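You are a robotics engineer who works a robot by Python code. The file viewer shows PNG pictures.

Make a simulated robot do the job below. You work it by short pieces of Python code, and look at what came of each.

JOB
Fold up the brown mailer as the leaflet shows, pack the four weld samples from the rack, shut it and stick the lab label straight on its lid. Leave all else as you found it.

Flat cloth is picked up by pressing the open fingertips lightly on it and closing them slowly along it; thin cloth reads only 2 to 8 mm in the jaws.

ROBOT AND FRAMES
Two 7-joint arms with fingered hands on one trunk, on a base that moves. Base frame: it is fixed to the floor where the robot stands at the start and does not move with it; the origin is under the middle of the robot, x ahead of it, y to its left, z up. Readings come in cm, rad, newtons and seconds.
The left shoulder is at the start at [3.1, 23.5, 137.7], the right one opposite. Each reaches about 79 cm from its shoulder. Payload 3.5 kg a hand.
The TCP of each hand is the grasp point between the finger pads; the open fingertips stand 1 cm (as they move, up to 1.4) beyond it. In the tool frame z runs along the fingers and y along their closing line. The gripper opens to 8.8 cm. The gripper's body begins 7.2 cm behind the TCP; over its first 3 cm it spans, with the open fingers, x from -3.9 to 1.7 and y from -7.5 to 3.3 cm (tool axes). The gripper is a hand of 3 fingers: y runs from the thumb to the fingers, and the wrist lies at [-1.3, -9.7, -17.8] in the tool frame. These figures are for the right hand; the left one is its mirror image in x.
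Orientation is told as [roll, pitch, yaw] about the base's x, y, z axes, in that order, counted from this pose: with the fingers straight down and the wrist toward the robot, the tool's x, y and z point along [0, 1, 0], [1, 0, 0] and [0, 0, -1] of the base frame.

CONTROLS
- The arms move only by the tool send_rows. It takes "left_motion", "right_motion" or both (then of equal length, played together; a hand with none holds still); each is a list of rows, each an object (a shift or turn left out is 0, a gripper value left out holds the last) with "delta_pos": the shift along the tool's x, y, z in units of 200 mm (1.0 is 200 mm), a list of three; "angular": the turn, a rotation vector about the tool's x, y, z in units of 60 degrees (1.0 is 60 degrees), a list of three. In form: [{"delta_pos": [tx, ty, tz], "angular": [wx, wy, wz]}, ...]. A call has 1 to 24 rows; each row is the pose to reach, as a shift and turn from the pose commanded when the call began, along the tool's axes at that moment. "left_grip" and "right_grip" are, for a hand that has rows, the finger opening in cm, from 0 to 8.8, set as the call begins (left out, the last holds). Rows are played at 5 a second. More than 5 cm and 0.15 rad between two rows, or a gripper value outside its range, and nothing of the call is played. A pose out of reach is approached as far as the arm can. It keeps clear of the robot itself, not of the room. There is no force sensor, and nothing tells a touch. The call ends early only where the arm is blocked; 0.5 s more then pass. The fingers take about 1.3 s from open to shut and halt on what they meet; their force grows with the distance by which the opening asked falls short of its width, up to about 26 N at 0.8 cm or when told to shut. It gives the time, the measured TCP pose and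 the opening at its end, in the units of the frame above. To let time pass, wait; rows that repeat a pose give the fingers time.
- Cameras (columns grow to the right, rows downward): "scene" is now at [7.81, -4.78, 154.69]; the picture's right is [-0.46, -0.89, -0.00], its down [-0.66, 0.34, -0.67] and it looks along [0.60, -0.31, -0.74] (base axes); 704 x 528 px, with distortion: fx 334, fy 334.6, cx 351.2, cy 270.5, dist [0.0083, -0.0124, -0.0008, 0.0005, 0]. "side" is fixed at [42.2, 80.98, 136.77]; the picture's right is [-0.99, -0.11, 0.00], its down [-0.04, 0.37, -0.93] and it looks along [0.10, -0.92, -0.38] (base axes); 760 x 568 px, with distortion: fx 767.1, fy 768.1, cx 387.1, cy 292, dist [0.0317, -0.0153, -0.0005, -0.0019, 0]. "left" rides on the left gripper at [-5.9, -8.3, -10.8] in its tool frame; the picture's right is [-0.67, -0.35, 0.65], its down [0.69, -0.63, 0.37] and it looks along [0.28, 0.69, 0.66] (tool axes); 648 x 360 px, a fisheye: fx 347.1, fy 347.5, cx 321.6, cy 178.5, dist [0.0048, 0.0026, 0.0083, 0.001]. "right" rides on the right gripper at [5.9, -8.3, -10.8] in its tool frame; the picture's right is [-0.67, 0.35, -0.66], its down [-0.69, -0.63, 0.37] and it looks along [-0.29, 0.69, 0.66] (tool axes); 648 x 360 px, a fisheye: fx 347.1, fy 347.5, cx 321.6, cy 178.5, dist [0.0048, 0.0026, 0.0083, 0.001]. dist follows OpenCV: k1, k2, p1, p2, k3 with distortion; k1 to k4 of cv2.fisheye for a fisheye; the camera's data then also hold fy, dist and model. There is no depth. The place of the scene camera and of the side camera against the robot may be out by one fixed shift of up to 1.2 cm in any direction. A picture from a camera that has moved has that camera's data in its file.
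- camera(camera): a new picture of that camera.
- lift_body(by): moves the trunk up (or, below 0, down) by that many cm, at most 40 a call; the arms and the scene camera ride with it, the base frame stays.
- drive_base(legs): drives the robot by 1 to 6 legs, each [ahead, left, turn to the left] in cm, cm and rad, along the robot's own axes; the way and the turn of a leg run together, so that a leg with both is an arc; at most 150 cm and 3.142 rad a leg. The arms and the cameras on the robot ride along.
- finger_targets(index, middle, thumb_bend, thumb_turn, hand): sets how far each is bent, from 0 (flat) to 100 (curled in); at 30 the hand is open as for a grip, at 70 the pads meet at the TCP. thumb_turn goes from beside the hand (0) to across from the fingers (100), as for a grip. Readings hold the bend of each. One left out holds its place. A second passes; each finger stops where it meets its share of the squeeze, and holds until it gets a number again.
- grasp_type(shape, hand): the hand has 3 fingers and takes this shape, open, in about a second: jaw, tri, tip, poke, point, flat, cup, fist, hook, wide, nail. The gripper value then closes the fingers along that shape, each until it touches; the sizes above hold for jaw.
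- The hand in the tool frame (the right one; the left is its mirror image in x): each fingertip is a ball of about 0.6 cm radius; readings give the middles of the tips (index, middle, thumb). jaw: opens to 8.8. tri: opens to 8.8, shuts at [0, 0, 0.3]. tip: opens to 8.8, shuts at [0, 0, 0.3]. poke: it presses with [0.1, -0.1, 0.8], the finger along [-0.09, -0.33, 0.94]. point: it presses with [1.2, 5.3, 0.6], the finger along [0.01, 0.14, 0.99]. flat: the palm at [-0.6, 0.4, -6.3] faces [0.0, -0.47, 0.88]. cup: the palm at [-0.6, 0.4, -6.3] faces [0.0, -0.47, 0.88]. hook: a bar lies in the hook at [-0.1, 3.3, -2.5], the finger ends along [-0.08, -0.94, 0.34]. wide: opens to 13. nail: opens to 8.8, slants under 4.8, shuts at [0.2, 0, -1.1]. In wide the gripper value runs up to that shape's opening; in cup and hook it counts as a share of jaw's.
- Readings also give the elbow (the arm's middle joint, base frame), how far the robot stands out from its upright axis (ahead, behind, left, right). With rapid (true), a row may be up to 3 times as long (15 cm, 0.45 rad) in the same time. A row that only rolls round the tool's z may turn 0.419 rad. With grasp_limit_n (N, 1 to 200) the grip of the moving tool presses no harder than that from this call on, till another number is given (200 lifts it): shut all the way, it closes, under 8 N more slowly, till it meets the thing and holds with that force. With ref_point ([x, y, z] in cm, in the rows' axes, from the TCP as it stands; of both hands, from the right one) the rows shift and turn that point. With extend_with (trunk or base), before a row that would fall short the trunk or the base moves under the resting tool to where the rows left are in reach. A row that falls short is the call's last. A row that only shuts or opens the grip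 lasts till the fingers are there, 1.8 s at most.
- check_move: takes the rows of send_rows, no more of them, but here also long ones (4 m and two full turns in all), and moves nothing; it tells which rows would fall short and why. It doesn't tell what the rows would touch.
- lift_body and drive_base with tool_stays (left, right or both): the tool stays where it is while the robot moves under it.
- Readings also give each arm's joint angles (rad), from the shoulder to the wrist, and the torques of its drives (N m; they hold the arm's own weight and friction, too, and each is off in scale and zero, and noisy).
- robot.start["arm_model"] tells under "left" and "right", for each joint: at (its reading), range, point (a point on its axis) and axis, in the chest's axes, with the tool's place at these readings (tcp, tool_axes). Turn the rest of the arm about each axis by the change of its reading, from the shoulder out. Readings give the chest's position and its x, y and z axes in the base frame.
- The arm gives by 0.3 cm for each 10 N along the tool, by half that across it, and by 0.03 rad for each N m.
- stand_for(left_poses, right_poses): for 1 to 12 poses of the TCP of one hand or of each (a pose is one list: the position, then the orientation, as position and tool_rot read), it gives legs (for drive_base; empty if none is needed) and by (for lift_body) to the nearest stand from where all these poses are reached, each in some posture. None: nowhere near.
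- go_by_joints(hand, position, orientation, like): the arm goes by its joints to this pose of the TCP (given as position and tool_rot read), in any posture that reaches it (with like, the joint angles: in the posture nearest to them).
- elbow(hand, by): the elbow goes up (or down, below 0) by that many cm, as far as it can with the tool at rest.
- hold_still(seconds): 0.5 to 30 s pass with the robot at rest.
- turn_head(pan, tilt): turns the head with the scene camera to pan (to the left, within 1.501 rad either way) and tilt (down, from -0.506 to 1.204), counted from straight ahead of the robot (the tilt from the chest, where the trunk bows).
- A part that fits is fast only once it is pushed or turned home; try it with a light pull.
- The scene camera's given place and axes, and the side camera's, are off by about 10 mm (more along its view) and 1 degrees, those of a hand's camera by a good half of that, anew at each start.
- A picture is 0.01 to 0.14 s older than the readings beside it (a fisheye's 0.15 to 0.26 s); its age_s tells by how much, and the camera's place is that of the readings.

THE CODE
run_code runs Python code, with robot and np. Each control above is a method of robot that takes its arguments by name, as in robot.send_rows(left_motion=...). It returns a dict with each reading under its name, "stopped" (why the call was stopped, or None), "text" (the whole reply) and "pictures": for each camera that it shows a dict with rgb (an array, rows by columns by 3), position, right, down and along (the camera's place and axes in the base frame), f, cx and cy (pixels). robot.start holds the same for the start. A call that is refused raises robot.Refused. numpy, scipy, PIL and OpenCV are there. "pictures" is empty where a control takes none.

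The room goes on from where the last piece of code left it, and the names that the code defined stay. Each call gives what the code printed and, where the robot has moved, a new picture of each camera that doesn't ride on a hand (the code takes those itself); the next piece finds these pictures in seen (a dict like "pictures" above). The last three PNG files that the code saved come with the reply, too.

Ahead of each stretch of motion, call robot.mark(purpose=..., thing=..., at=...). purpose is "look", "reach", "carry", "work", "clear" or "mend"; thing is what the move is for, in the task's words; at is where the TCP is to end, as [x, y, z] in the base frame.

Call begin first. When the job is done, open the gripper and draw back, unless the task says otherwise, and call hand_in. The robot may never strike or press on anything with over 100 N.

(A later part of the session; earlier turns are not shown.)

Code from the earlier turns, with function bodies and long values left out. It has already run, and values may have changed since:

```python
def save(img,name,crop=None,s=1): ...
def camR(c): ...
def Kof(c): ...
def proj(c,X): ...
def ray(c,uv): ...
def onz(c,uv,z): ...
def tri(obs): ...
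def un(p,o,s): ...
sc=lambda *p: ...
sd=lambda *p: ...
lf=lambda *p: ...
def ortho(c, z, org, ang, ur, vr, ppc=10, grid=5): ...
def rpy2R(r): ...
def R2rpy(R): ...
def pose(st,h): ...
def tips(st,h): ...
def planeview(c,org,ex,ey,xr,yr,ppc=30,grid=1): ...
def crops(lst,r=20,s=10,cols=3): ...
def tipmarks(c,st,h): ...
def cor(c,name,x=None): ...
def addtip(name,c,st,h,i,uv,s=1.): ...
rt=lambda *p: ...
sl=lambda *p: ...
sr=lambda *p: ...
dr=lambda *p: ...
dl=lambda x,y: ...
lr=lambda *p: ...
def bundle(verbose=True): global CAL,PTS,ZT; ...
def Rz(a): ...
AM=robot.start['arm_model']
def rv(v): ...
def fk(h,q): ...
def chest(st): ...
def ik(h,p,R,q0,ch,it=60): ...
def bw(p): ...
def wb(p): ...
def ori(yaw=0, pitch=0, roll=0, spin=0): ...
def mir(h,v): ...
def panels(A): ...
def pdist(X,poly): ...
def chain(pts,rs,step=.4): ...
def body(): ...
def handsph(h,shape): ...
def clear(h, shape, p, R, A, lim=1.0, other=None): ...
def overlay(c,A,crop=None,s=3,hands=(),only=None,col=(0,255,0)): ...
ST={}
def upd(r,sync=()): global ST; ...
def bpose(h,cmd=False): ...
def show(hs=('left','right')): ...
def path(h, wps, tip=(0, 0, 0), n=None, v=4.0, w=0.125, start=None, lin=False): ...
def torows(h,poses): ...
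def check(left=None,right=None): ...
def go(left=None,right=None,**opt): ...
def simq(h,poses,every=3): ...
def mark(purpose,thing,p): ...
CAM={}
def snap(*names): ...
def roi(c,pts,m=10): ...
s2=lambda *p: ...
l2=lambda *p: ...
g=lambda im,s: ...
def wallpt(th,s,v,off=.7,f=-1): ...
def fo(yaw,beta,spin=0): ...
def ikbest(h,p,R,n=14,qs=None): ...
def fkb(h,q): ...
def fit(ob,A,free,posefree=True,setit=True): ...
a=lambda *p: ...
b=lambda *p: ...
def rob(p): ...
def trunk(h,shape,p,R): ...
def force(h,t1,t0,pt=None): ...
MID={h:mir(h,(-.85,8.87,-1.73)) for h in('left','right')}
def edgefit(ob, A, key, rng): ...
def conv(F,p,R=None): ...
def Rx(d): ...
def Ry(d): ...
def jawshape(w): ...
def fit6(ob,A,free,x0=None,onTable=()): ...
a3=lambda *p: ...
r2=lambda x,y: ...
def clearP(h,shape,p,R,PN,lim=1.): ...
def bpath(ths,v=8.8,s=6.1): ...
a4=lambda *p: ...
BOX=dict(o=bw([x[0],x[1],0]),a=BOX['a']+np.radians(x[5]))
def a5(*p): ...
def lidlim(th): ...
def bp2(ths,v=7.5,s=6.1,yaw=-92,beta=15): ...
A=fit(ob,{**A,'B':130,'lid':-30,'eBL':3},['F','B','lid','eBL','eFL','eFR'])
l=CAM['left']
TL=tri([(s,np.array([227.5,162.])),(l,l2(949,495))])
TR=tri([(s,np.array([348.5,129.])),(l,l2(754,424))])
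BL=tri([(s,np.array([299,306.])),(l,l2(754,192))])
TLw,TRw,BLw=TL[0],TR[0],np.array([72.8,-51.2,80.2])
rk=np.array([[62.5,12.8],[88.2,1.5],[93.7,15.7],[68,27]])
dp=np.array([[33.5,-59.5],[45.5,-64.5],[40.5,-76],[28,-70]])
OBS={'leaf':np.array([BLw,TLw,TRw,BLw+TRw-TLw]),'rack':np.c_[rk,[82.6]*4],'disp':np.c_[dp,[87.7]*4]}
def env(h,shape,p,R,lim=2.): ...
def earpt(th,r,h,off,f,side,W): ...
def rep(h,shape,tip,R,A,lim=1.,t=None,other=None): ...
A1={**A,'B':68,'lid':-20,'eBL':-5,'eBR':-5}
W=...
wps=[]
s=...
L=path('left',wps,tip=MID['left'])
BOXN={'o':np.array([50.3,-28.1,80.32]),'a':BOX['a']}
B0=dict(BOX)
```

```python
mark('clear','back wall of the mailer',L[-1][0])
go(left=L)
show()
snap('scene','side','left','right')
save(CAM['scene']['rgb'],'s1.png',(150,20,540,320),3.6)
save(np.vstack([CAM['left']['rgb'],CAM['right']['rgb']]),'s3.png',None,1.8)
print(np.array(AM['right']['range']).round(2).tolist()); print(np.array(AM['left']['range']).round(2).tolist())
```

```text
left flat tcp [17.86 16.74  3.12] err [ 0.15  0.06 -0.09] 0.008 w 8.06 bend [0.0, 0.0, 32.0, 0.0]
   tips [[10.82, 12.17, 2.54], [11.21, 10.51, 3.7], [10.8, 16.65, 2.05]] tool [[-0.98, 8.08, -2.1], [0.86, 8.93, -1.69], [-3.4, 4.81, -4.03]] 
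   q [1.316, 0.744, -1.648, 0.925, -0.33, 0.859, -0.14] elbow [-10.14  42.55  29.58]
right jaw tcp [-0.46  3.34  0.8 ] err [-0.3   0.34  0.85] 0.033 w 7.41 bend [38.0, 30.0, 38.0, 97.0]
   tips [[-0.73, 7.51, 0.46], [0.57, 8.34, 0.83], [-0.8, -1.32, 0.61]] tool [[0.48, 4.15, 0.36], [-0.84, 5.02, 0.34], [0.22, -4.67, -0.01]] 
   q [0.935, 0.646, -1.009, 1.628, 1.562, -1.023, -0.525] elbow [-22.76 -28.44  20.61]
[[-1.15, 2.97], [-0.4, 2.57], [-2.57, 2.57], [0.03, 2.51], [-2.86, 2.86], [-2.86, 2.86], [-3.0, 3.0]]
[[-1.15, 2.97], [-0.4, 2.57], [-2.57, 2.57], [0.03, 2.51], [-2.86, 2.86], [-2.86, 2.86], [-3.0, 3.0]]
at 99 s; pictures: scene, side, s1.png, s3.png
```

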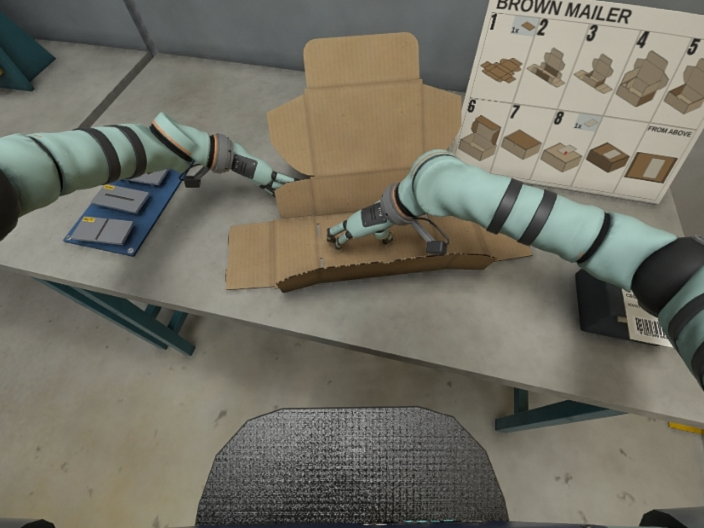

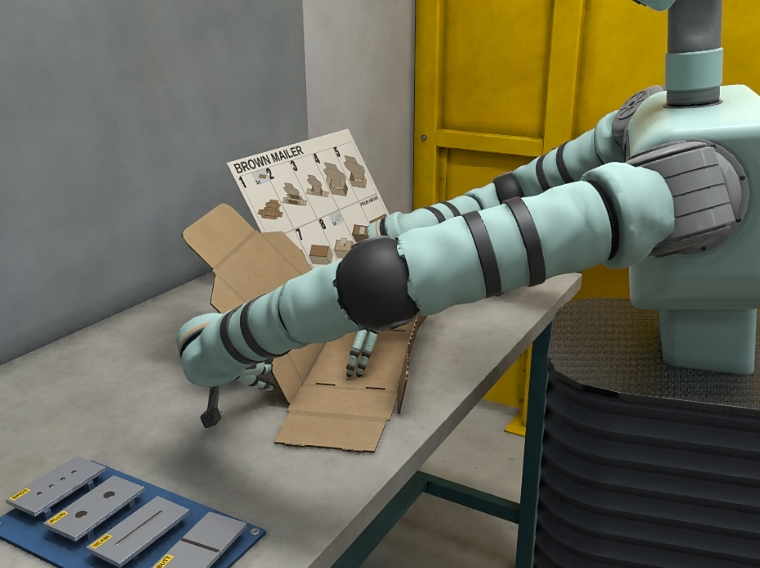

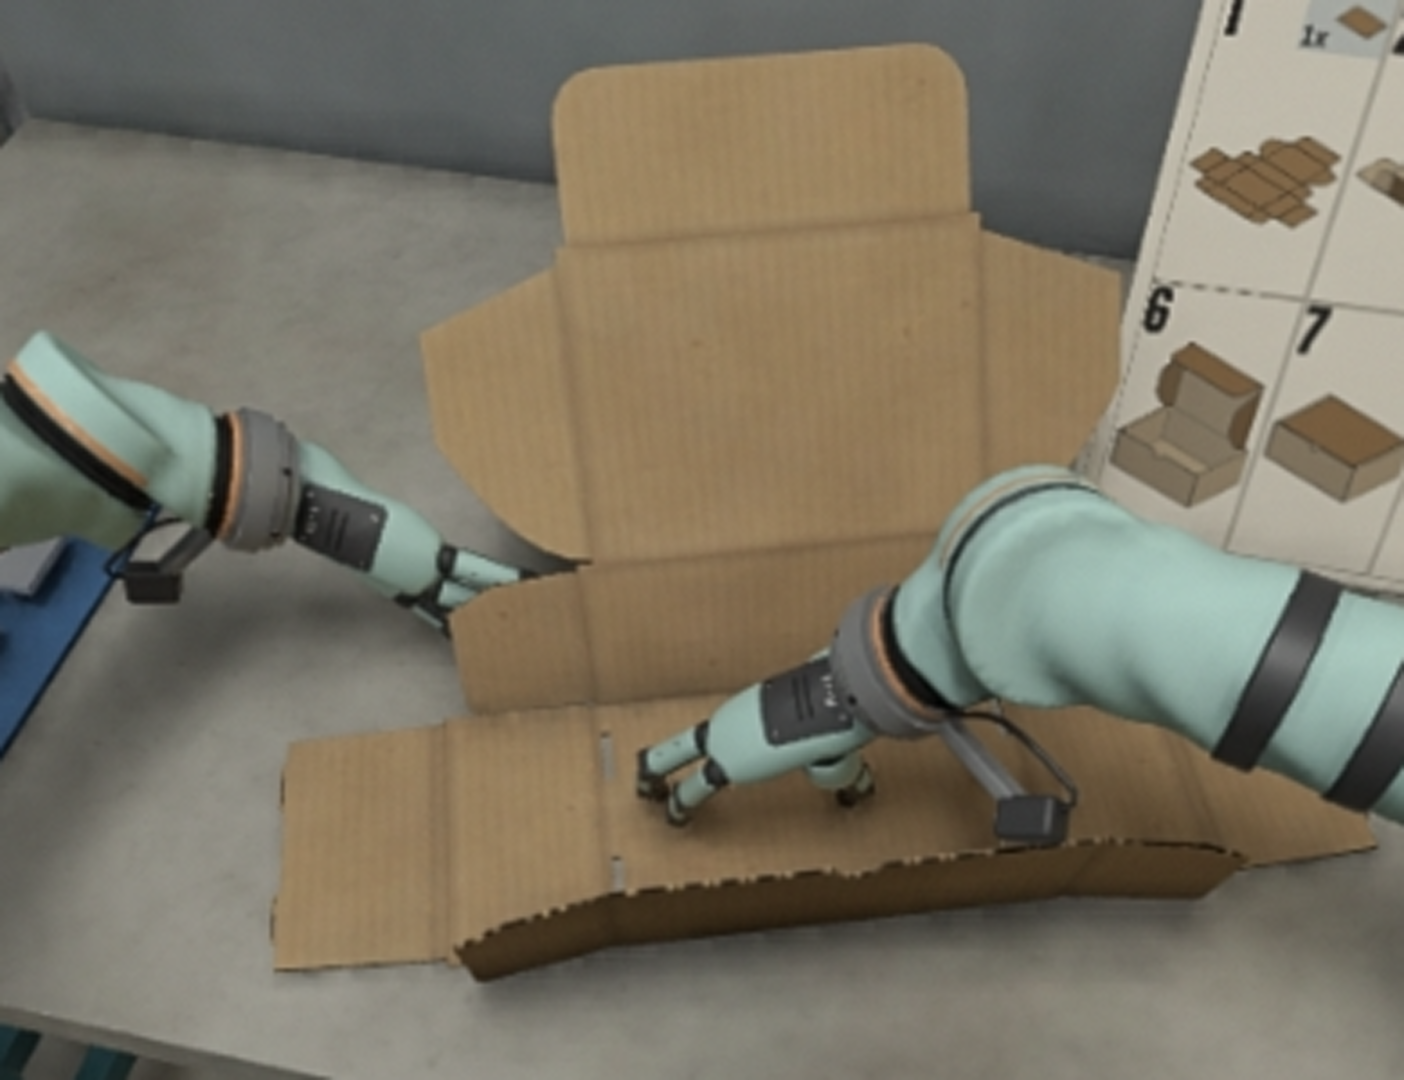

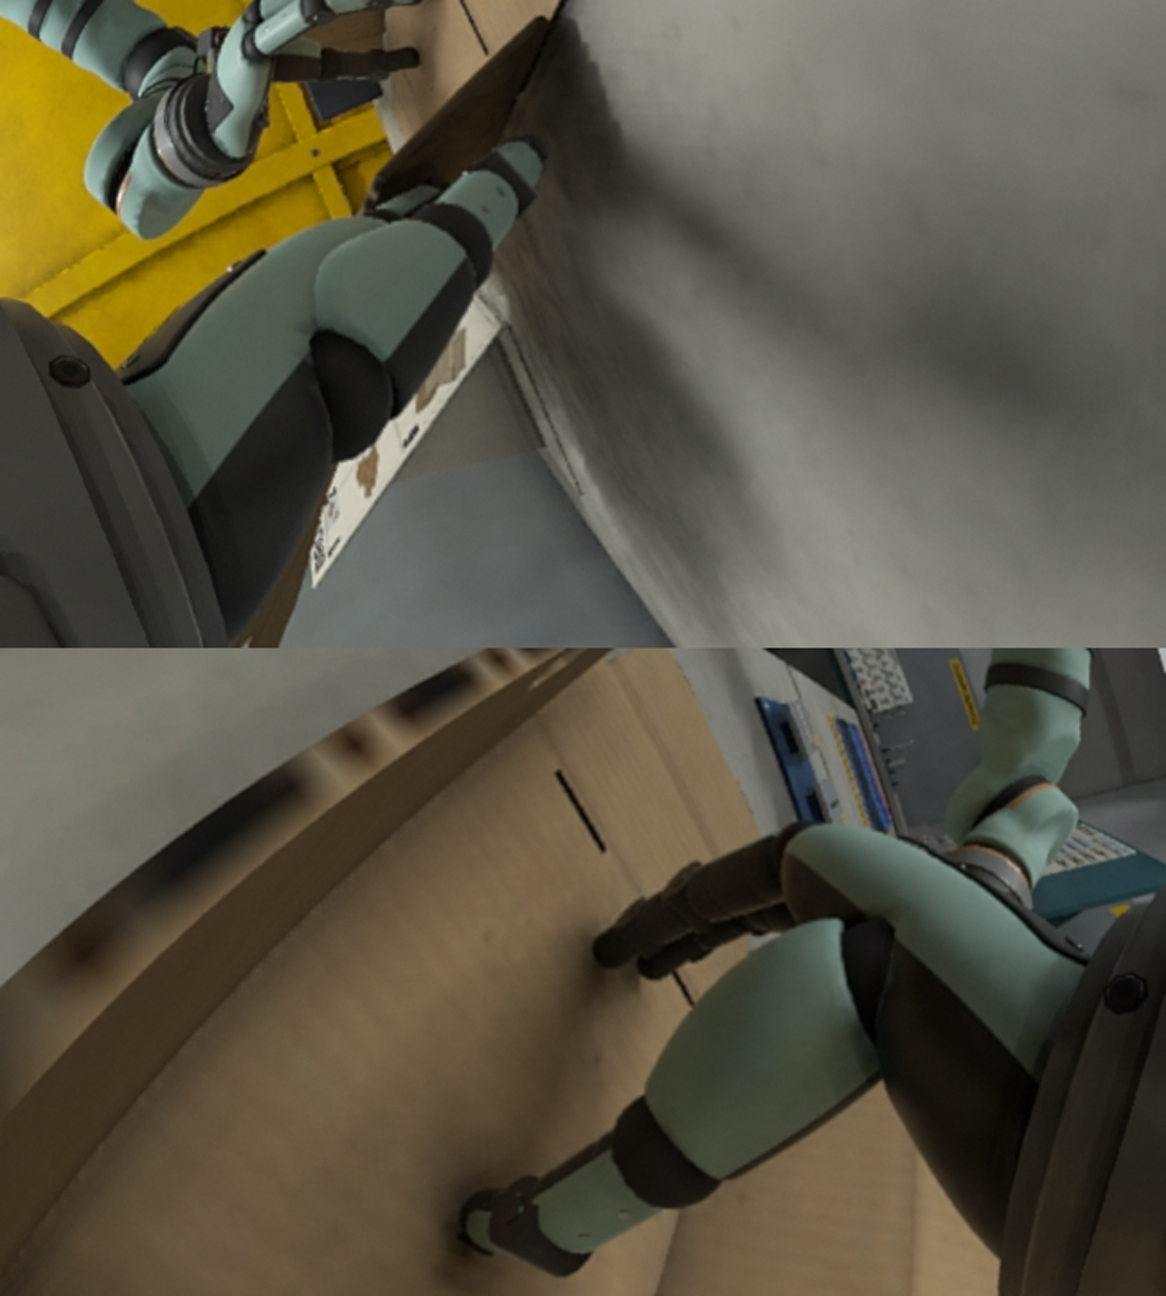

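```python
c=CAM['scene']; s=CAM['side']
ob=[(c,'iL',2,a5(291,743)),(c,'iL',3,a5(277,970)),(c,'iR',3,a5(1379,846)),(c,'F',2,a5(612,893)),(c,'lid',1,a5(590,563)),(c,'eBL',2,a5(449,614)),(c,'eBL',1,a5(468,713)),
(c,'eFL',2,a5(456,946)),(c,'eFL',1,a5(481,981)),(c,'eFR',2,a5(1245,855)),(c,'eFR',1,a5(1203,896)),(c,'lid',2,a5(556,248)),(c,'lid',3,a5(978,212)),
(s,'iL',2,np.array([275,443.])),(s,'iL',3,np.array([374,453.]))]
A=fit(ob,{**A,'B':68,'lid':-20,'eBL':-3},['F','B','lid','eBL','eFL','eFR'])
A['eBR']=-3
show()
save(overlay(c,A,(150,20,540,320),3.6),'s1.png')
# right: lift, shift, press
pr,Rr=bpose('right',True); print(pr)
Rh=ori(90,0,-4)
Rr1=path('right',[(pr+[0,0,1.6],Rr,1.),(np.array([0,-1.5,2.2]),Rh,2.5),(np.array([0,-3,1.3]),Rh,1.5),(np.array([0,-3,.1]),Rh,.7)])
print(len(Rr1)); simq('right',Rr1,2)
BOXN={'o':np.array([50.3,-28.1,80.32]),'a':BOX['a']}
p2,R2=conv(BOXN,[0,-3,.1],Rh)
Rr2=path('right',[(p2,R2,1.2)],start=Rr1[-1]); simq('right',Rr1+Rr2,3)
```

```text
shift [ 0.32 -0.08  0.  ] turn -0.48 {'F': 80.0, 'B': 63.4, 'lid': -16.8, 'eBL': 0.8, 'eFL': -8.3, 'eFR': -8.3} res [1.1 1.1 2.  0.9 0.7 0.3 0.2 0.1 0.5 1.4 0.6 0.4 0.2 0.8 1.8]
left flat tcp [17.39 16.97  3.12] err [ 0.15  0.06 -0.09] 0.008 w 8.06 bend [0.0, 0.0, 32.0, 0.0]
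   tips [[10.4, 12.34, 2.54], [10.8, 10.68, 3.7], [10.34, 16.82, 2.05]] tool [[-0.98, 8.08, -2.1], [0.86, 8.93, -1.69], [-3.4, 4.81, -4.03]] 
   q [1.316, 0.744, -1.648, 0.925, -0.33, 0.859, -0.14] elbow [-10.81  42.54  29.58]
right jaw tcp [-0.81  3.41  0.8 ] err [-0.3   0.34  0.85] 0.033 w 7.41 bend [38.0, 30.0, 38.0, 97.0]
   tips [[-1.12, 7.58, 0.46], [0.17, 8.42, 0.83], [-1.11, -1.25, 0.61]] tool [[0.48, 4.15, 0.36], [-0.84, 5.02, 0.34], [0.22, -4.67, -0.01]] 
   q [0.935, 0.646, -1.009, 1.628, 1.562, -1.023, -0.525] elbow [-22.85 -28.55  20.61]
[-0.51  3.07 -0.05]
7
right 0 [ 0.95  0.65 -1.02  1.63  1.55 -1.04 -0.49] e0.0 elb [-23. -28.  21.] wr [-4. -7. 19.]
right 2 [ 0.99  0.69 -1.01  1.56  1.78 -1.13 -0.57] e0.0 elb [-22. -29.  23.] wr [-2. -9. 20.]
right 4 [ 0.98  0.73 -0.99  1.48  1.94 -1.21 -0.68] e0.0 elb [-23. -30.  23.] wr [  0. -13.  19.]
right 6 [ 0.97  0.71 -0.99  1.45  1.93 -1.2  -0.71] e0.0 elb [-23. -30.  22.] wr [  0. -13.  18.]
right 0 [ 0.95  0.65 -1.02  1.63  1.55 -1.04 -0.49] e0.0 elb [-23. -28.  21.] wr [-4. -7. 19.]
right 3 [ 1.    0.72 -1.    1.49  1.93 -1.21 -0.63] e0.0 elb [-22. -30.  23.] wr [  0. -11.  20.]
right 6 [ 0.97  0.71 -0.99  1.45  1.93 -1.2  -0.71] e0.0 elb [-23. -30.  22.] wr [  0. -13.  18.]
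right 9 [ 0.93  0.74 -1.02  1.6   1.84 -1.15 -0.6 ] e0.0 elb [-24. -31.  22.] wr [ -3. -11.  18.]
right 12 [ 0.91  0.76 -1.05  1.73  1.74 -1.11 -0.48] e0.0 elb [-25. -31.  22.] wr [ -6. -10.  18.]
right 14 [ 0.89  0.77 -1.06  1.81  1.67 -1.1  -0.4 ] e0.0 elb [-25. -31.  21.] wr [-8. -8. 18.]
at 99 s; pictures: s1.png
```

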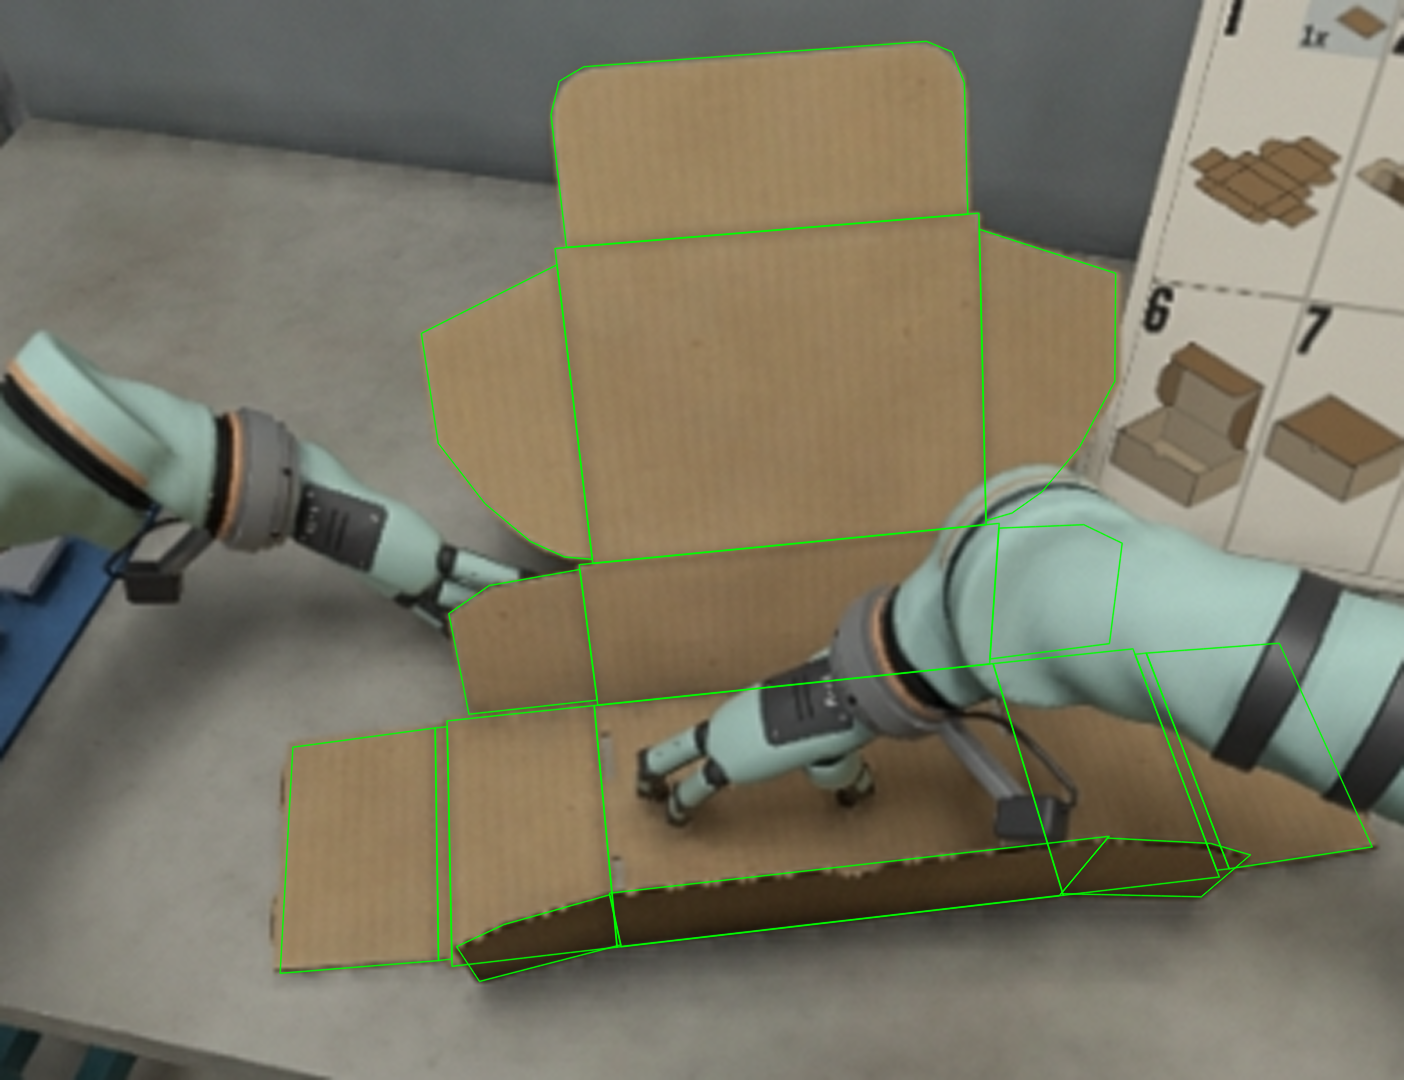

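```python
Wb=63.4
Rh=ori(90,0,-4)
wr=[(pr+[0,0,1.7],Rr,1.),(np.array([0,-2,2.3]),Rh,2.5),(np.array([0,-4,1.4]),Rh,1.5),(np.array([0,-4,-.05]),Rh,.7)]
t0=earpt(-7,4.6,4.4,1.0,1,1,Wb)
wl=[(np.array([11.6,12.5,3.5]),fo(-98,28,62),1.),(t0,fo(-98,30,58),1.)]
Rr1=path('right',wr); L1=path('left',wl,tip=MID['left'],n=len(Rr1))
print(len(Rr1),len(L1)); simq('left',L1,3)
for t,R,_ in wl: print(t.round(1),rep('left','flat',t,R,A))
E=[(10,-96,29,56),(35,-92,28,52),(60,-88,27,46),(85,-84,27,40),(110,-78,27,32),(130,-73,28,25),(148,-68,30,20)]
we=[]
for th,yaw,beta,sp in E:
    t=earpt(th,4.7,3.9,.7,1,1,Wb); R=fo(yaw,beta,sp); we.append((t,R,2.2))
    print(th,t.round(1),rep('left','flat',t,R,{**A,'eBL':th},.8,other=('right','jaw',np.array([0,-4,.8]),Rh)) if False else rep('left','flat',t,R,{**A,'eBL':th},.8))
L2=path('left',we,tip=MID['left'],start=L1[-1]); print(len(L2)); simq('left',L1+L2,4)
```

```text
8 8
left 0 [ 1.32  0.73 -1.66  0.88 -0.34  0.89 -0.13] e0.0 elb [-10.  42.  30.] wr [13. 33. 16.]
left 3 [ 1.34  0.72 -1.7   0.81 -0.37  0.97 -0.11] e0.0 elb [-10.  42.  30.] wr [14. 34. 16.]
left 6 [ 1.34  0.76 -1.73  0.86 -0.37  0.97 -0.07] e0.0 elb [-11.  43.  30.] wr [13. 36. 16.]
left 7 [ 1.35  0.79 -1.74  0.89 -0.37  0.95 -0.05] e0.0 elb [-11.  44.  31.] wr [13. 36. 16.]
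[11.6 12.5  3.5] ['index-eBL 1.0', 'middle-eBL 0.9']
[10.9 15.4  3.1] ['index-eBL 0.8', 'middle-eBL 0.5']
10 [ 9.1 15.8  3.4] ['index-eBL 0.2', 'middle-eBL -0.0']
35 [ 7.3 15.3  4.3] ['index-eBL 0.6', 'middle-eBL -0.0']
60 [ 5.9 14.   5.1] ['middle-eBL 0.0']
85 [ 5.1 12.1  5.5] ['middle-eBL 0.0']
110 [ 5.1 10.1  5.5] ['middle-eBL -0.0']
130 [5.6 8.5 5.2] ['middle-eBL 0.0']
148 [6.5 7.4 4.8] ['middle-eBL 0.0']
9
left 0 [ 1.32  0.73 -1.66  0.88 -0.34  0.89 -0.13] e0.0 elb [-10.  42.  30.] wr [13. 33. 16.]
left 4 [ 1.34  0.73 -1.71  0.82 -0.37  0.97 -0.1 ] e0.0 elb [-10.  42.  30.] wr [14. 34. 16.]
left 8 [ 1.34  0.9  -1.74  1.12 -0.32  0.78  0.05] e0.0 elb [-12.  47.  32.] wr [10. 37. 16.]
left 12 [ 1.44  1.03 -1.87  1.62 -0.06  0.21  0.6 ] e0.0 elb [-13.  49.  36.] wr [ 2. 32. 18.]
left 16 [ 1.57  0.92 -1.99  1.73  0.31 -0.16  0.99] e0.0 elb [-11.  46.  37.] wr [-1. 26. 18.]
at 99 s; pictures: none, as the robot has not moved
```

```python
mark('reach','left back ear of the mailer',L1[-1][0])
go(left=L1,right=Rr1)
show()
snap('scene','side','left','right')
save(overlay(CAM['scene'],A,(150,20,540,320),3.6),'s1.png')
```

```text
left flat tcp [17.37 22.    2.43] err [0.22 0.05 0.06] 0.009 w 8.06 bend [0.0, 0.0, 32.0, 0.0]
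   tips [[10.49, 17.17, 2.16], [11.05, 15.45, 3.15], [10.25, 21.67, 2.03]] tool [[-0.98, 8.08, -2.1], [0.86, 8.93, -1.69], [-3.4, 4.81, -4.03]] 
   q [1.34, 0.794, -1.726, 0.887, -0.384, 0.96, -0.065] elbow [-11.    43.75  30.67]
right jaw tcp [ 0.15 -3.91  0.74] err [0.15 0.09 0.79] 0.019 w 8.11 bend [30.0, 30.0, 35.0, 97.0]
   tips [[-0.4, 1.03, 0.58], [1.06, 1.15, 0.72], [0.13, -8.95, 0.55]] tool [[0.57, 4.94, 0.21], [-0.9, 5.06, 0.18], [0.02, -5.04, 0.1]] 
   q [0.953, 0.735, -0.962, 1.471, 1.946, -1.21, -0.717] elbow [-23.29 -30.64  22.24]
at 101 s; pictures: scene, side, s1.png
```

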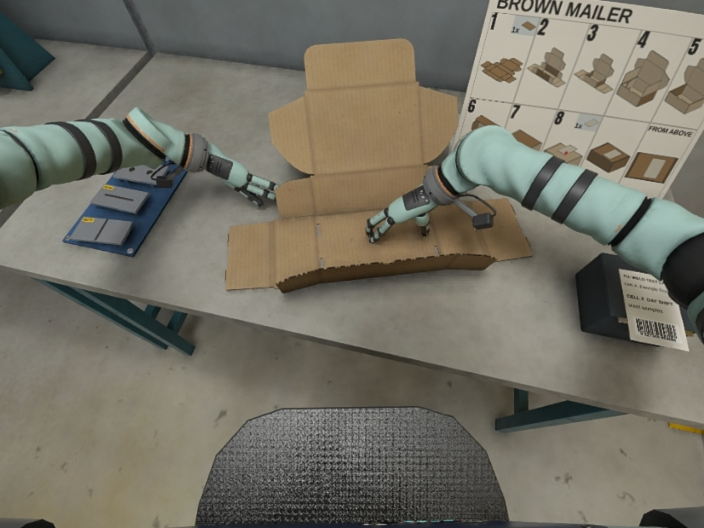

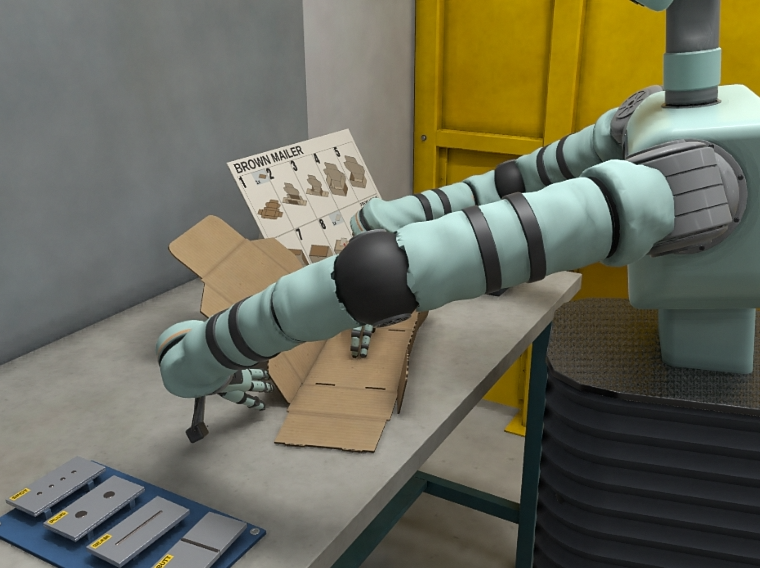

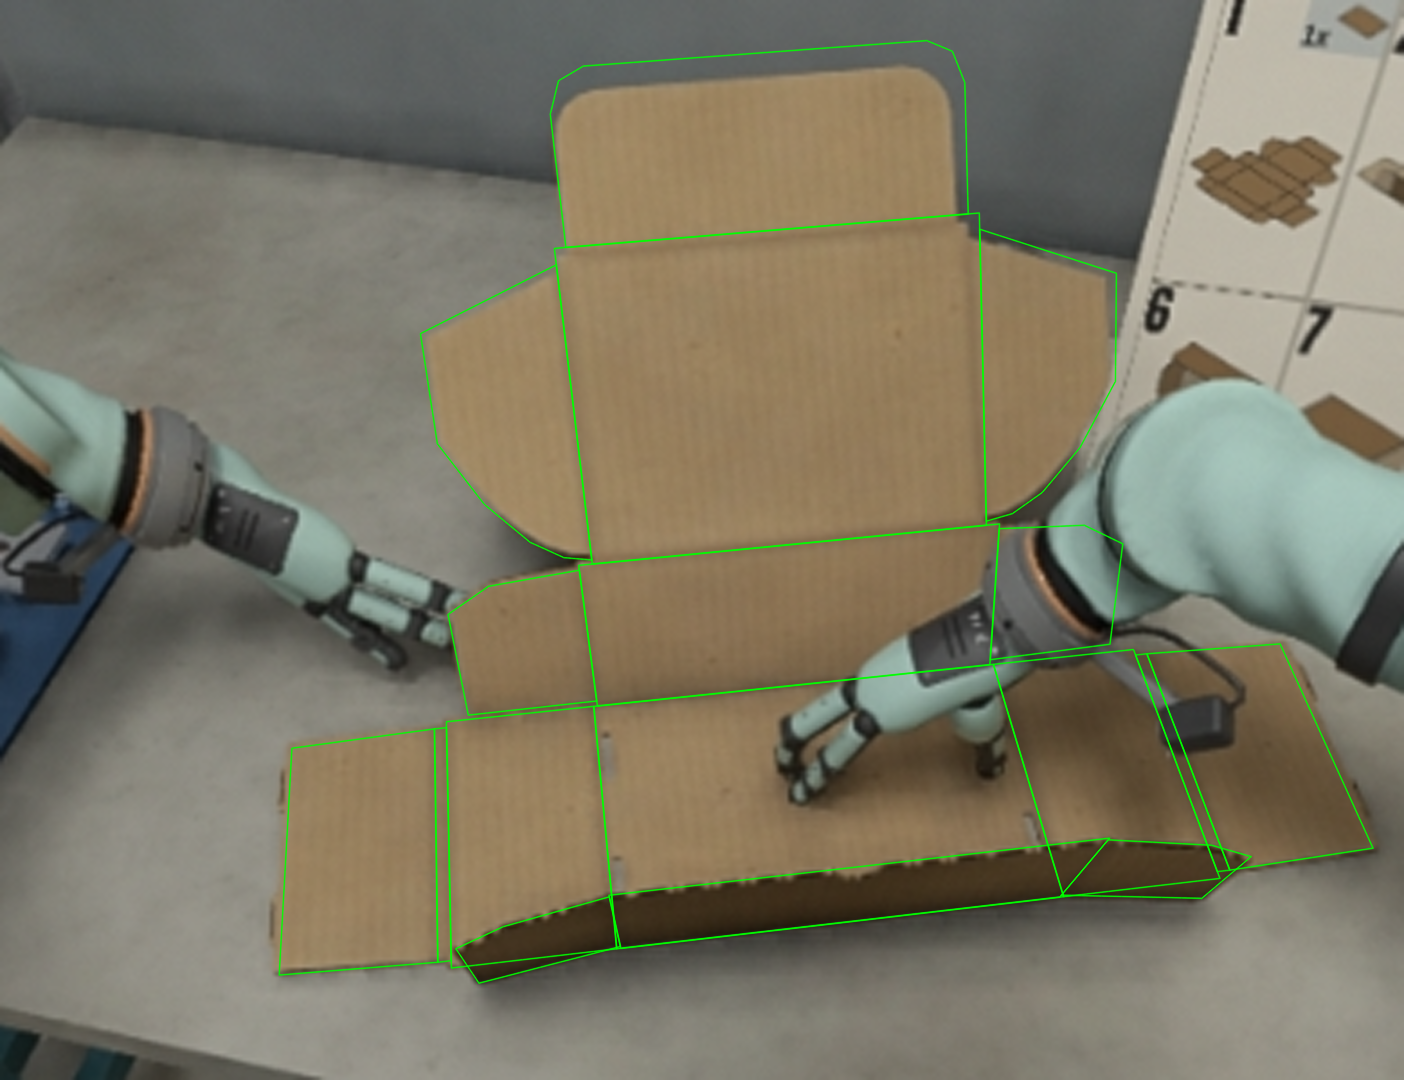

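```python
A.update(B=61,lid=-19,eBL=-2)
E=[(12,3.9,66,-96,29,56),(38,3.8,70,-92,28,52),(64,3.6,68,-88,27,46),(90,3.3,62,-84,27,40),(114,3.1,57,-78,27,32),(134,3.0,53,-73,28,25),(150,3.0,50,-68,30,20)]
we=[]
for th,h,W_,yaw,beta,sp in E:
    t=earpt(th,4.7,h,.65,1,1,W_); R=fo(yaw,beta,sp); we.append((t,R,1.8))
    print(th,t.round(1),rep('left','flat',t,R,{**A,'B':W_,'eBL':th},.7))
L2=path('left',we,tip=MID['left']); print(len(L2))
mark('work','left back ear of the mailer',L2[-1][0])
T0={h:list(ST[h+'_joint torques']) for h in ('left','right')}
go(left=L2)
show()
snap('scene','side','left','right')
save(CAM['scene']['rgb'],'s1.png',(150,20,540,320),3.6)
save(np.vstack([CAM['left']['rgb'],CAM['right']['rgb']]),'s3.png',None,1.8)
```

```text
12 [ 8.8 15.7  3.6] ['index-eBL 0.1', 'middle-eBL -0.0']
38 [ 6.6 15.1  4.3] ['index-eBL 0.5', 'middle-eBL -0.0']
64 [ 5.2 13.6  4.7] ['middle-eBL -0.0']
90 [ 4.9 11.6  5. ] ['middle-eBL -0.0']
114 [5.4 9.7 5. ] ['middle-eBL -0.0']
134 [6.2 8.2 4.6] ['middle-eBL -0.0']
150 [7.2 7.3 4.1] ['middle-eBL -0.1']
10
left flat tcp [ 5.52 15.81  1.23] err [ 0.09  0.1  -0.03] 0.003 w 8.06 bend [0.0, 0.0, 32.0, 0.0]
   tips [[5.32, 7.8, 3.8], [7.41, 7.2, 4.19], [1.9, 10.64, 4.56]] tool [[-0.98, 8.08, -2.1], [0.98, 9.07, -1.79], [-3.4, 4.81, -4.03]] 
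   q [1.548, 0.906, -1.976, 1.689, 0.344, -0.134, 0.927] elbow [-10.81  45.22  37.12]
right jaw tcp [ 0.07 -3.97  0.71] err [0.07 0.03 0.76] 0.015 w 7.75 bend [30.0, 30.0, 38.0, 97.0]
   tips [[-0.5, 0.98, 0.53], [1.03, 1.14, 0.64], [0.06, -8.72, 0.51]] tool [[0.57, 4.94, 0.21], [-0.96, 5.1, 0.21], [0.03, -4.76, 0.13]] 
   q [0.956, 0.737, -0.963, 1.471, 1.946, -1.213, -0.712] elbow [-23.31 -30.55  22.33]
at 104 s; pictures: scene, side, s1.png, s3.png
```

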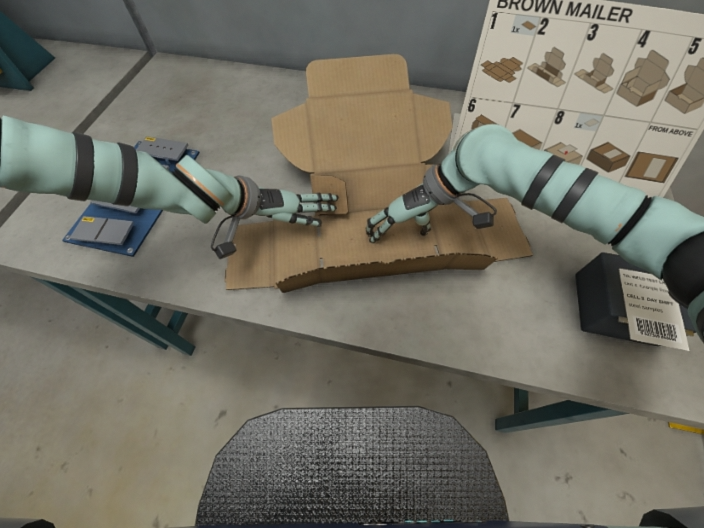

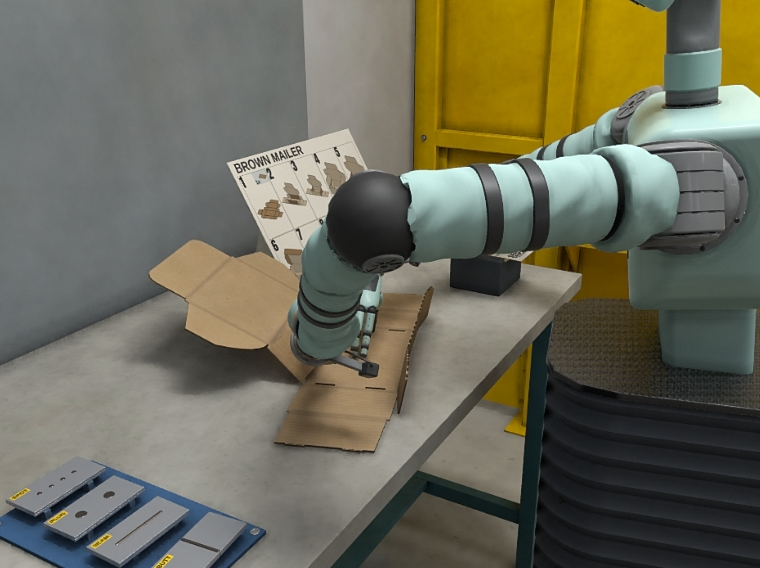

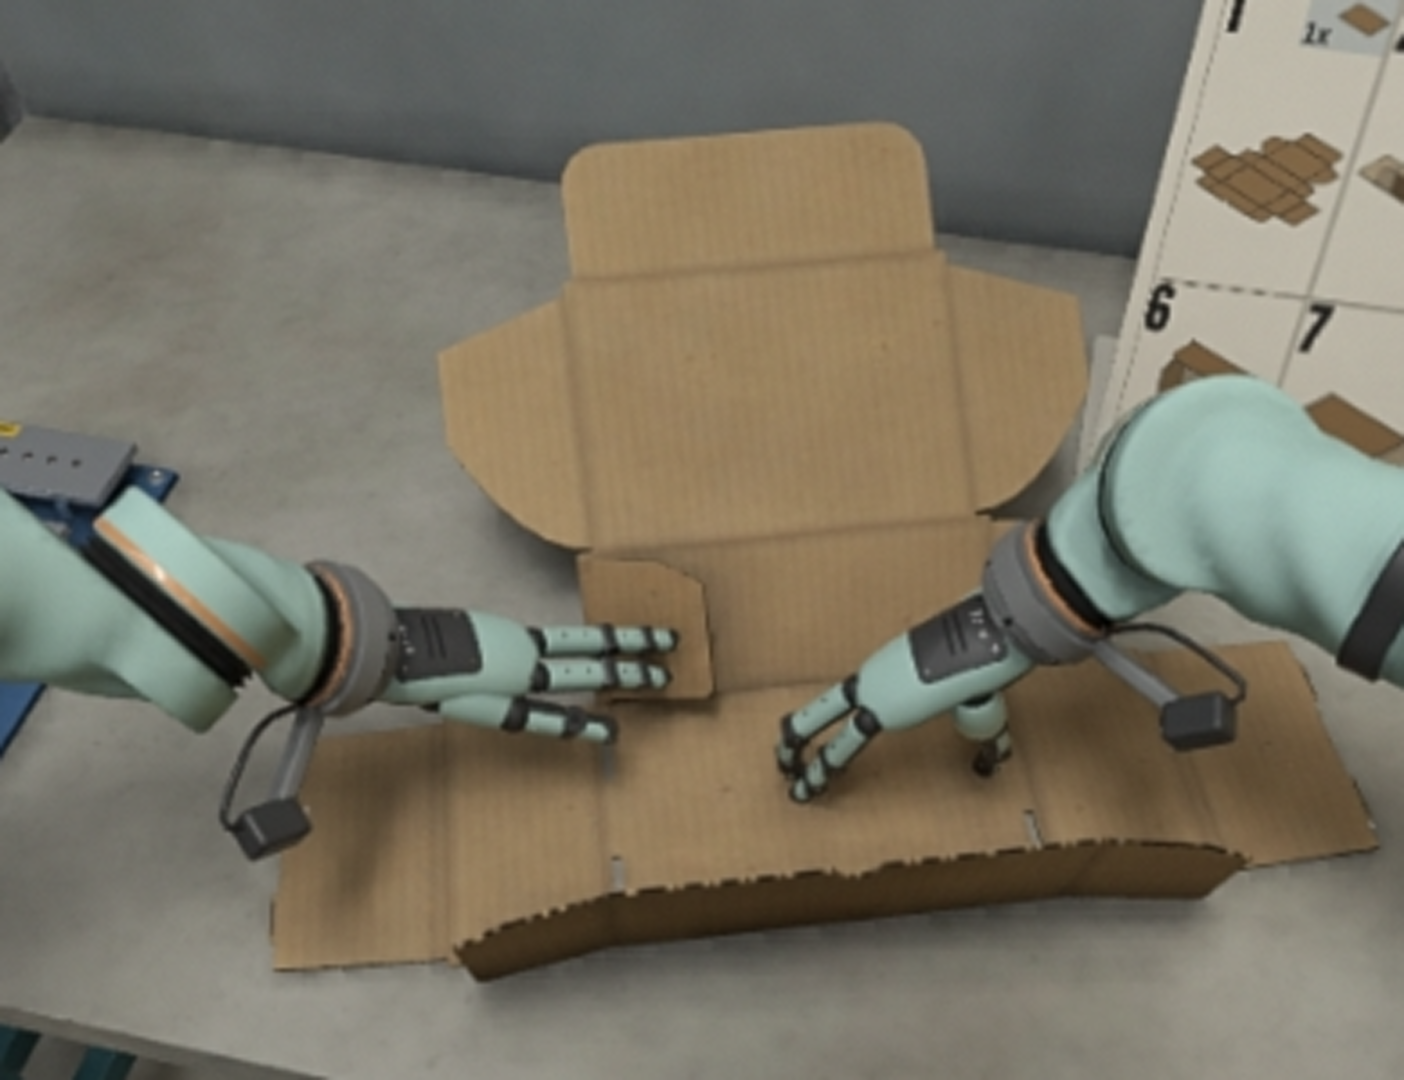

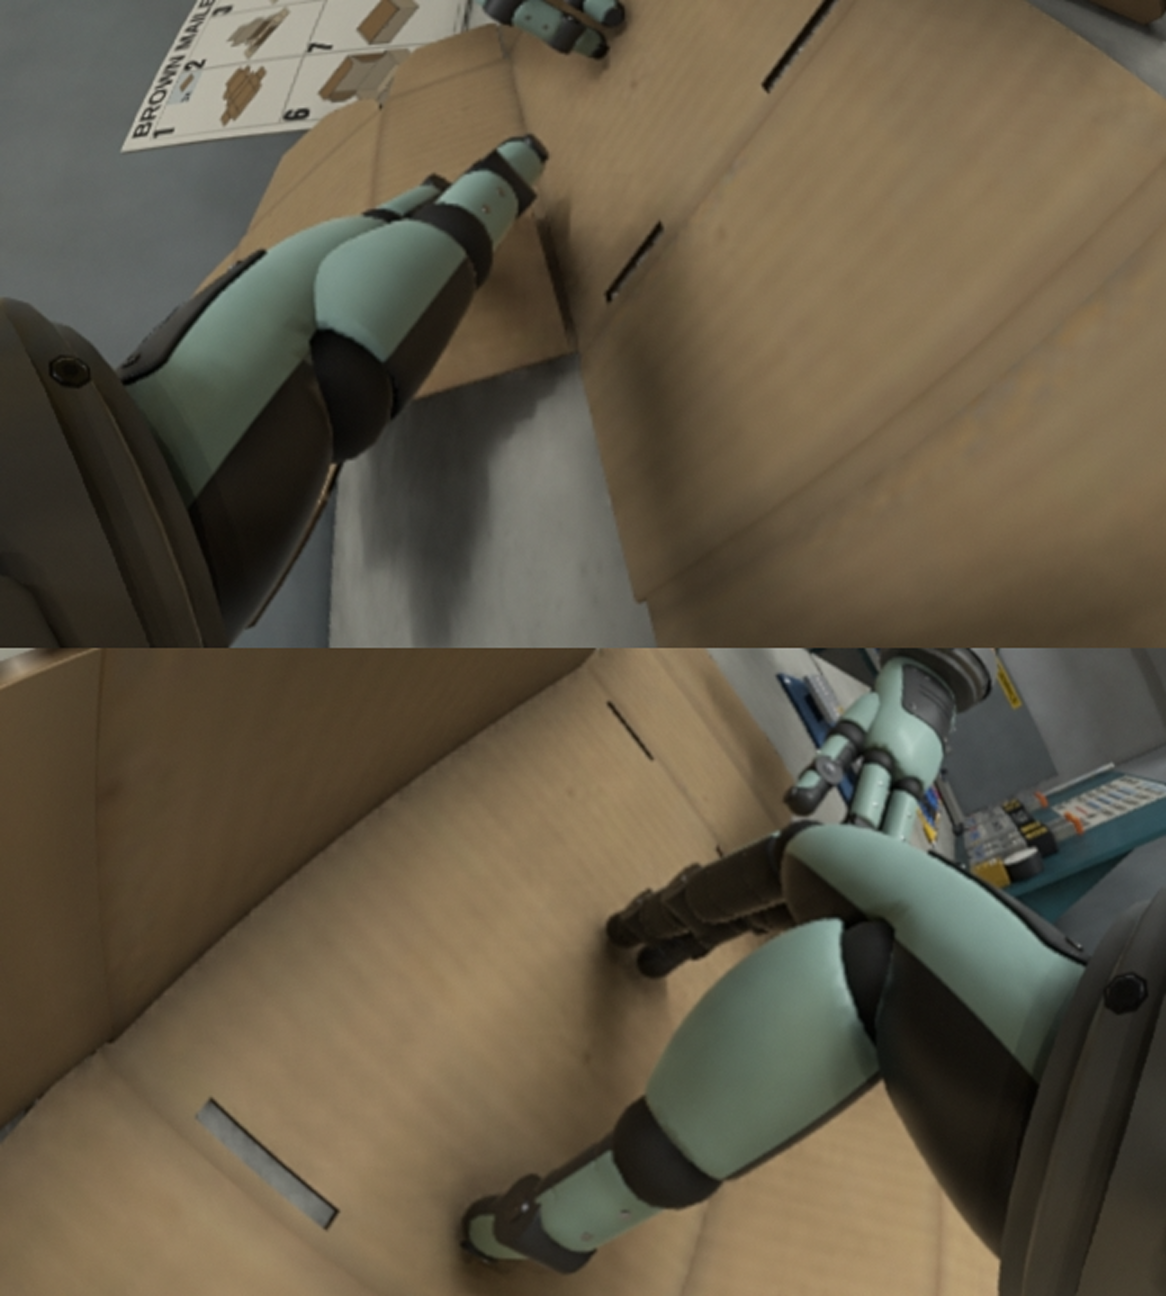

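```python
c=CAM['scene']
ob=[(c,'iL',3,a5(275,968)),(c,'iR',3,a5(1379,848)),(c,'iR',2,a5(1284,642)),(c,'F',2,a5(612,893)),(c,'lid',1,a5(591,548)),(c,'eBL',2,a5(704,582)),(c,'eBL',1,a5(712,697)),(c,'lid',2,a5(566,283)),(c,'lid',3,a5(944,251))]
Af=fit(ob,{**A,'B':50,'eBL':150},['B','lid','eBL'],setit=False)
def mind(h,shape,p,R,poly,parts=('index','middle','thumb')):
    S=handsph(h,shape); return min((pdist(p+S[k][:,:3]@R.T,poly)-S[k][:,3]-.1).min() for k in parts)
def earpose(h,shape,name,th,r,hh,W_,R,ref,gap=0.,A=None):
    f=1 if name[1]=='B' else -1; side=1 if name[2]=='L' else -1
    poly=panels({**(A or {}),name[1]:W_,name:th})[name]
    off=4.
    for i in range(40):
        t=earpt(th,r,hh,off,f,side,W_); d=mind(h,shape,t-R@ref,R,poly)-gap
        if abs(d)<.01: break
        off-=min(d,.5)
    return t
Ae={**A,'B':60,'eBL':78}
wp=[]
for th,h,W_,yaw,beta,sp in [(125,3.0,54,-73,30,20),(95,3.3,58,-78,30,20),(62,3.6,60,-80,30,20)]:
    wp.append((earpt(th,4.7,h,.8,1,1,W_),fo(yaw,beta,sp),2.5))
wp+=[(np.array([-1.5,17.5,6.3]),fo(-80,30,20),3.5),(np.array([-8.5,19.6,7.0]),fo(-80,30,20),3.),(np.array([-11,18,5.8]),fo(-80,30,20),2.5)]
for t,R,_ in wp[2:]: print(t.round(1),rep('left','flat',t,R,Ae,1.2))
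wf=[]
for th,r,h,W_,yaw,beta,sp,gap in [(-8,4.7,4,80,-80,30,20,.7),(15,4.7,4,85,-83,30,20,0),(40,4.7,3.8,88,-88,30,20,0),(65,4.7,3.6,86,-94,30,20,0),(90,4.9,3.3,80,-100,30,20,0),(114,5.3,3.1,76,-106,30,20,0),(134,5.7,3.,73,-111,30,20,0),(150,6,3.,70,-115,30,20,0)]:
    R=fo(yaw,beta,sp); t=earpose('left','flat','eFL',th,r,h,W_,R,MID['left'],gap); wf.append((t,R,1.8))
    print(th,t.round(1),rep('left','flat',t,R,{**Ae,'F':W_,'eFL':th},1.))
La=path('left',wp+wf[:1],tip=MID['left']); Lb=path('left',wf[1:],tip=MID['left'],start=La[-1]); print(len(La),len(Lb)); simq('left',La+Lb,3)
```

```text
shift [ 0.06 -0.08  0.  ] turn -0.27 {'B': 47.2, 'lid': -19.8, 'eBL': 149.5} res [1.5 1.2 0.4 0.9 1.6 0.4 0.5 0.2 0.7]
[ 6.  13.9  4.9] []
[-1.5 17.5  6.3] []
[-8.5 19.6  7. ] []
[-11.   18.    5.8] ['middle-eFL 0.8']
-8 [-10.8  15.4   3.4] ['middle-eFL 0.7']
15 [-7.3 15.7  3.9] ['middle-eFL -0.0']
40 [-5.1 15.1  3.8] ['middle-eFL -0.0']
65 [-3.8 13.6  3.8] ['middle-eFL 0.0']
90 [-3.2 11.7  4. ] ['middle-eFL -0.0']
114 [-3.3  9.5  4.1] ['index-eFL 0.9', 'middle-eFL 0.0']
134 [-4.   7.5  4.1] ['index-eFL 0.4', 'middle-eFL 0.0']
150 [-5.1  6.2  4. ] ['index-eFL 0.0', 'middle-eFL 0.0']
12 9
left 0 [ 1.59  0.95 -2.03  1.71  0.3  -0.02  0.87] e0.0 elb [-11.  46.  38.] wr [-0. 29. 18.]
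left 3 [ 1.61  1.07 -2.12  1.66  0.15  0.28  0.72] e0.0 elb [-13.  49.  39.] wr [ 1. 35. 19.]
left 6 [ 1.58  1.36 -2.13  2.07  0.14  0.08  0.66] e0.0 elb [-18.  56.  41.] wr [-8. 39. 20.]
left 9 [ 1.38  1.43 -2.    2.27  0.13 -0.13  0.65] e0.0 elb [-21.  58.  39.] wr [-15.  38.  19.]
left 12 [ 1.37  1.3  -1.97  2.15  0.14 -0.11  0.66] e0.0 elb [-18.  56.  37.] wr [-12.  36.  17.]
left 15 [ 1.57  1.11 -2.13  1.84  0.08  0.26  0.59] e0.0 elb [-14.  51.  39.] wr [-4. 35. 17.]
left 18 [ 1.66  0.86 -2.17  1.57 -0.04  0.58  0.55] e0.0 elb [-10.  44.  39.] wr [ 3. 29. 18.]
left 20 [ 1.68  0.74 -2.17  1.48 -0.1   0.68  0.53] e0.0 elb [-9. 40. 38.] wr [ 4. 25. 17.]
at 104 s; pictures: none, as the robot has not moved
```

```python
mark('reach','left front ear of the mailer',La[-1][0]); go(left=La)
mark('work','left front ear of the mailer',Lb[-1][0]); go(left=Lb)
show()
snap('scene','side','left','right')
save(CAM['scene']['rgb'],'s1.png',(150,20,540,320),3.6)
save(np.vstack([CAM['left']['rgb'],CAM['right']['rgb']]),'s3.png',None,1.8)
```

```text
left flat tcp [ 0.08 13.32  1.12] err [ 0.2   0.09 -0.03] 0.006 w 0.0 bend [0.0, 0.0, 32.0, 0.0]
   tips [[-5.95, 7.99, 3.63], [-5.01, 6.13, 3.98], [-6.19, 12.47, 4.43]] tool [[-0.96, 8.12, -2.06], [0.91, 9.05, -1.74], [-3.4, 4.81, -4.03]] 
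   q [1.667, 0.749, -2.155, 1.478, -0.124, 0.684, 0.529] elbow [-9.13 40.26 38.26]
right jaw tcp [ 0.08 -3.96  0.75] err [0.08 0.04 0.8 ] 0.021 w 7.81 bend [30.0, 30.0, 38.0, 97.0]
   tips [[-0.48, 0.99, 0.6], [1.02, 1.05, 0.58], [0.02, -8.66, 0.57]] tool [[0.57, 4.94, 0.21], [-0.92, 5.0, 0.34], [0.07, -4.71, 0.08]] 
   q [0.955, 0.738, -0.96, 1.473, 1.95, -1.211, -0.719] elbow [-23.26 -30.61  22.48]
at 110 s; pictures: scene, side, s1.png, s3.png
```

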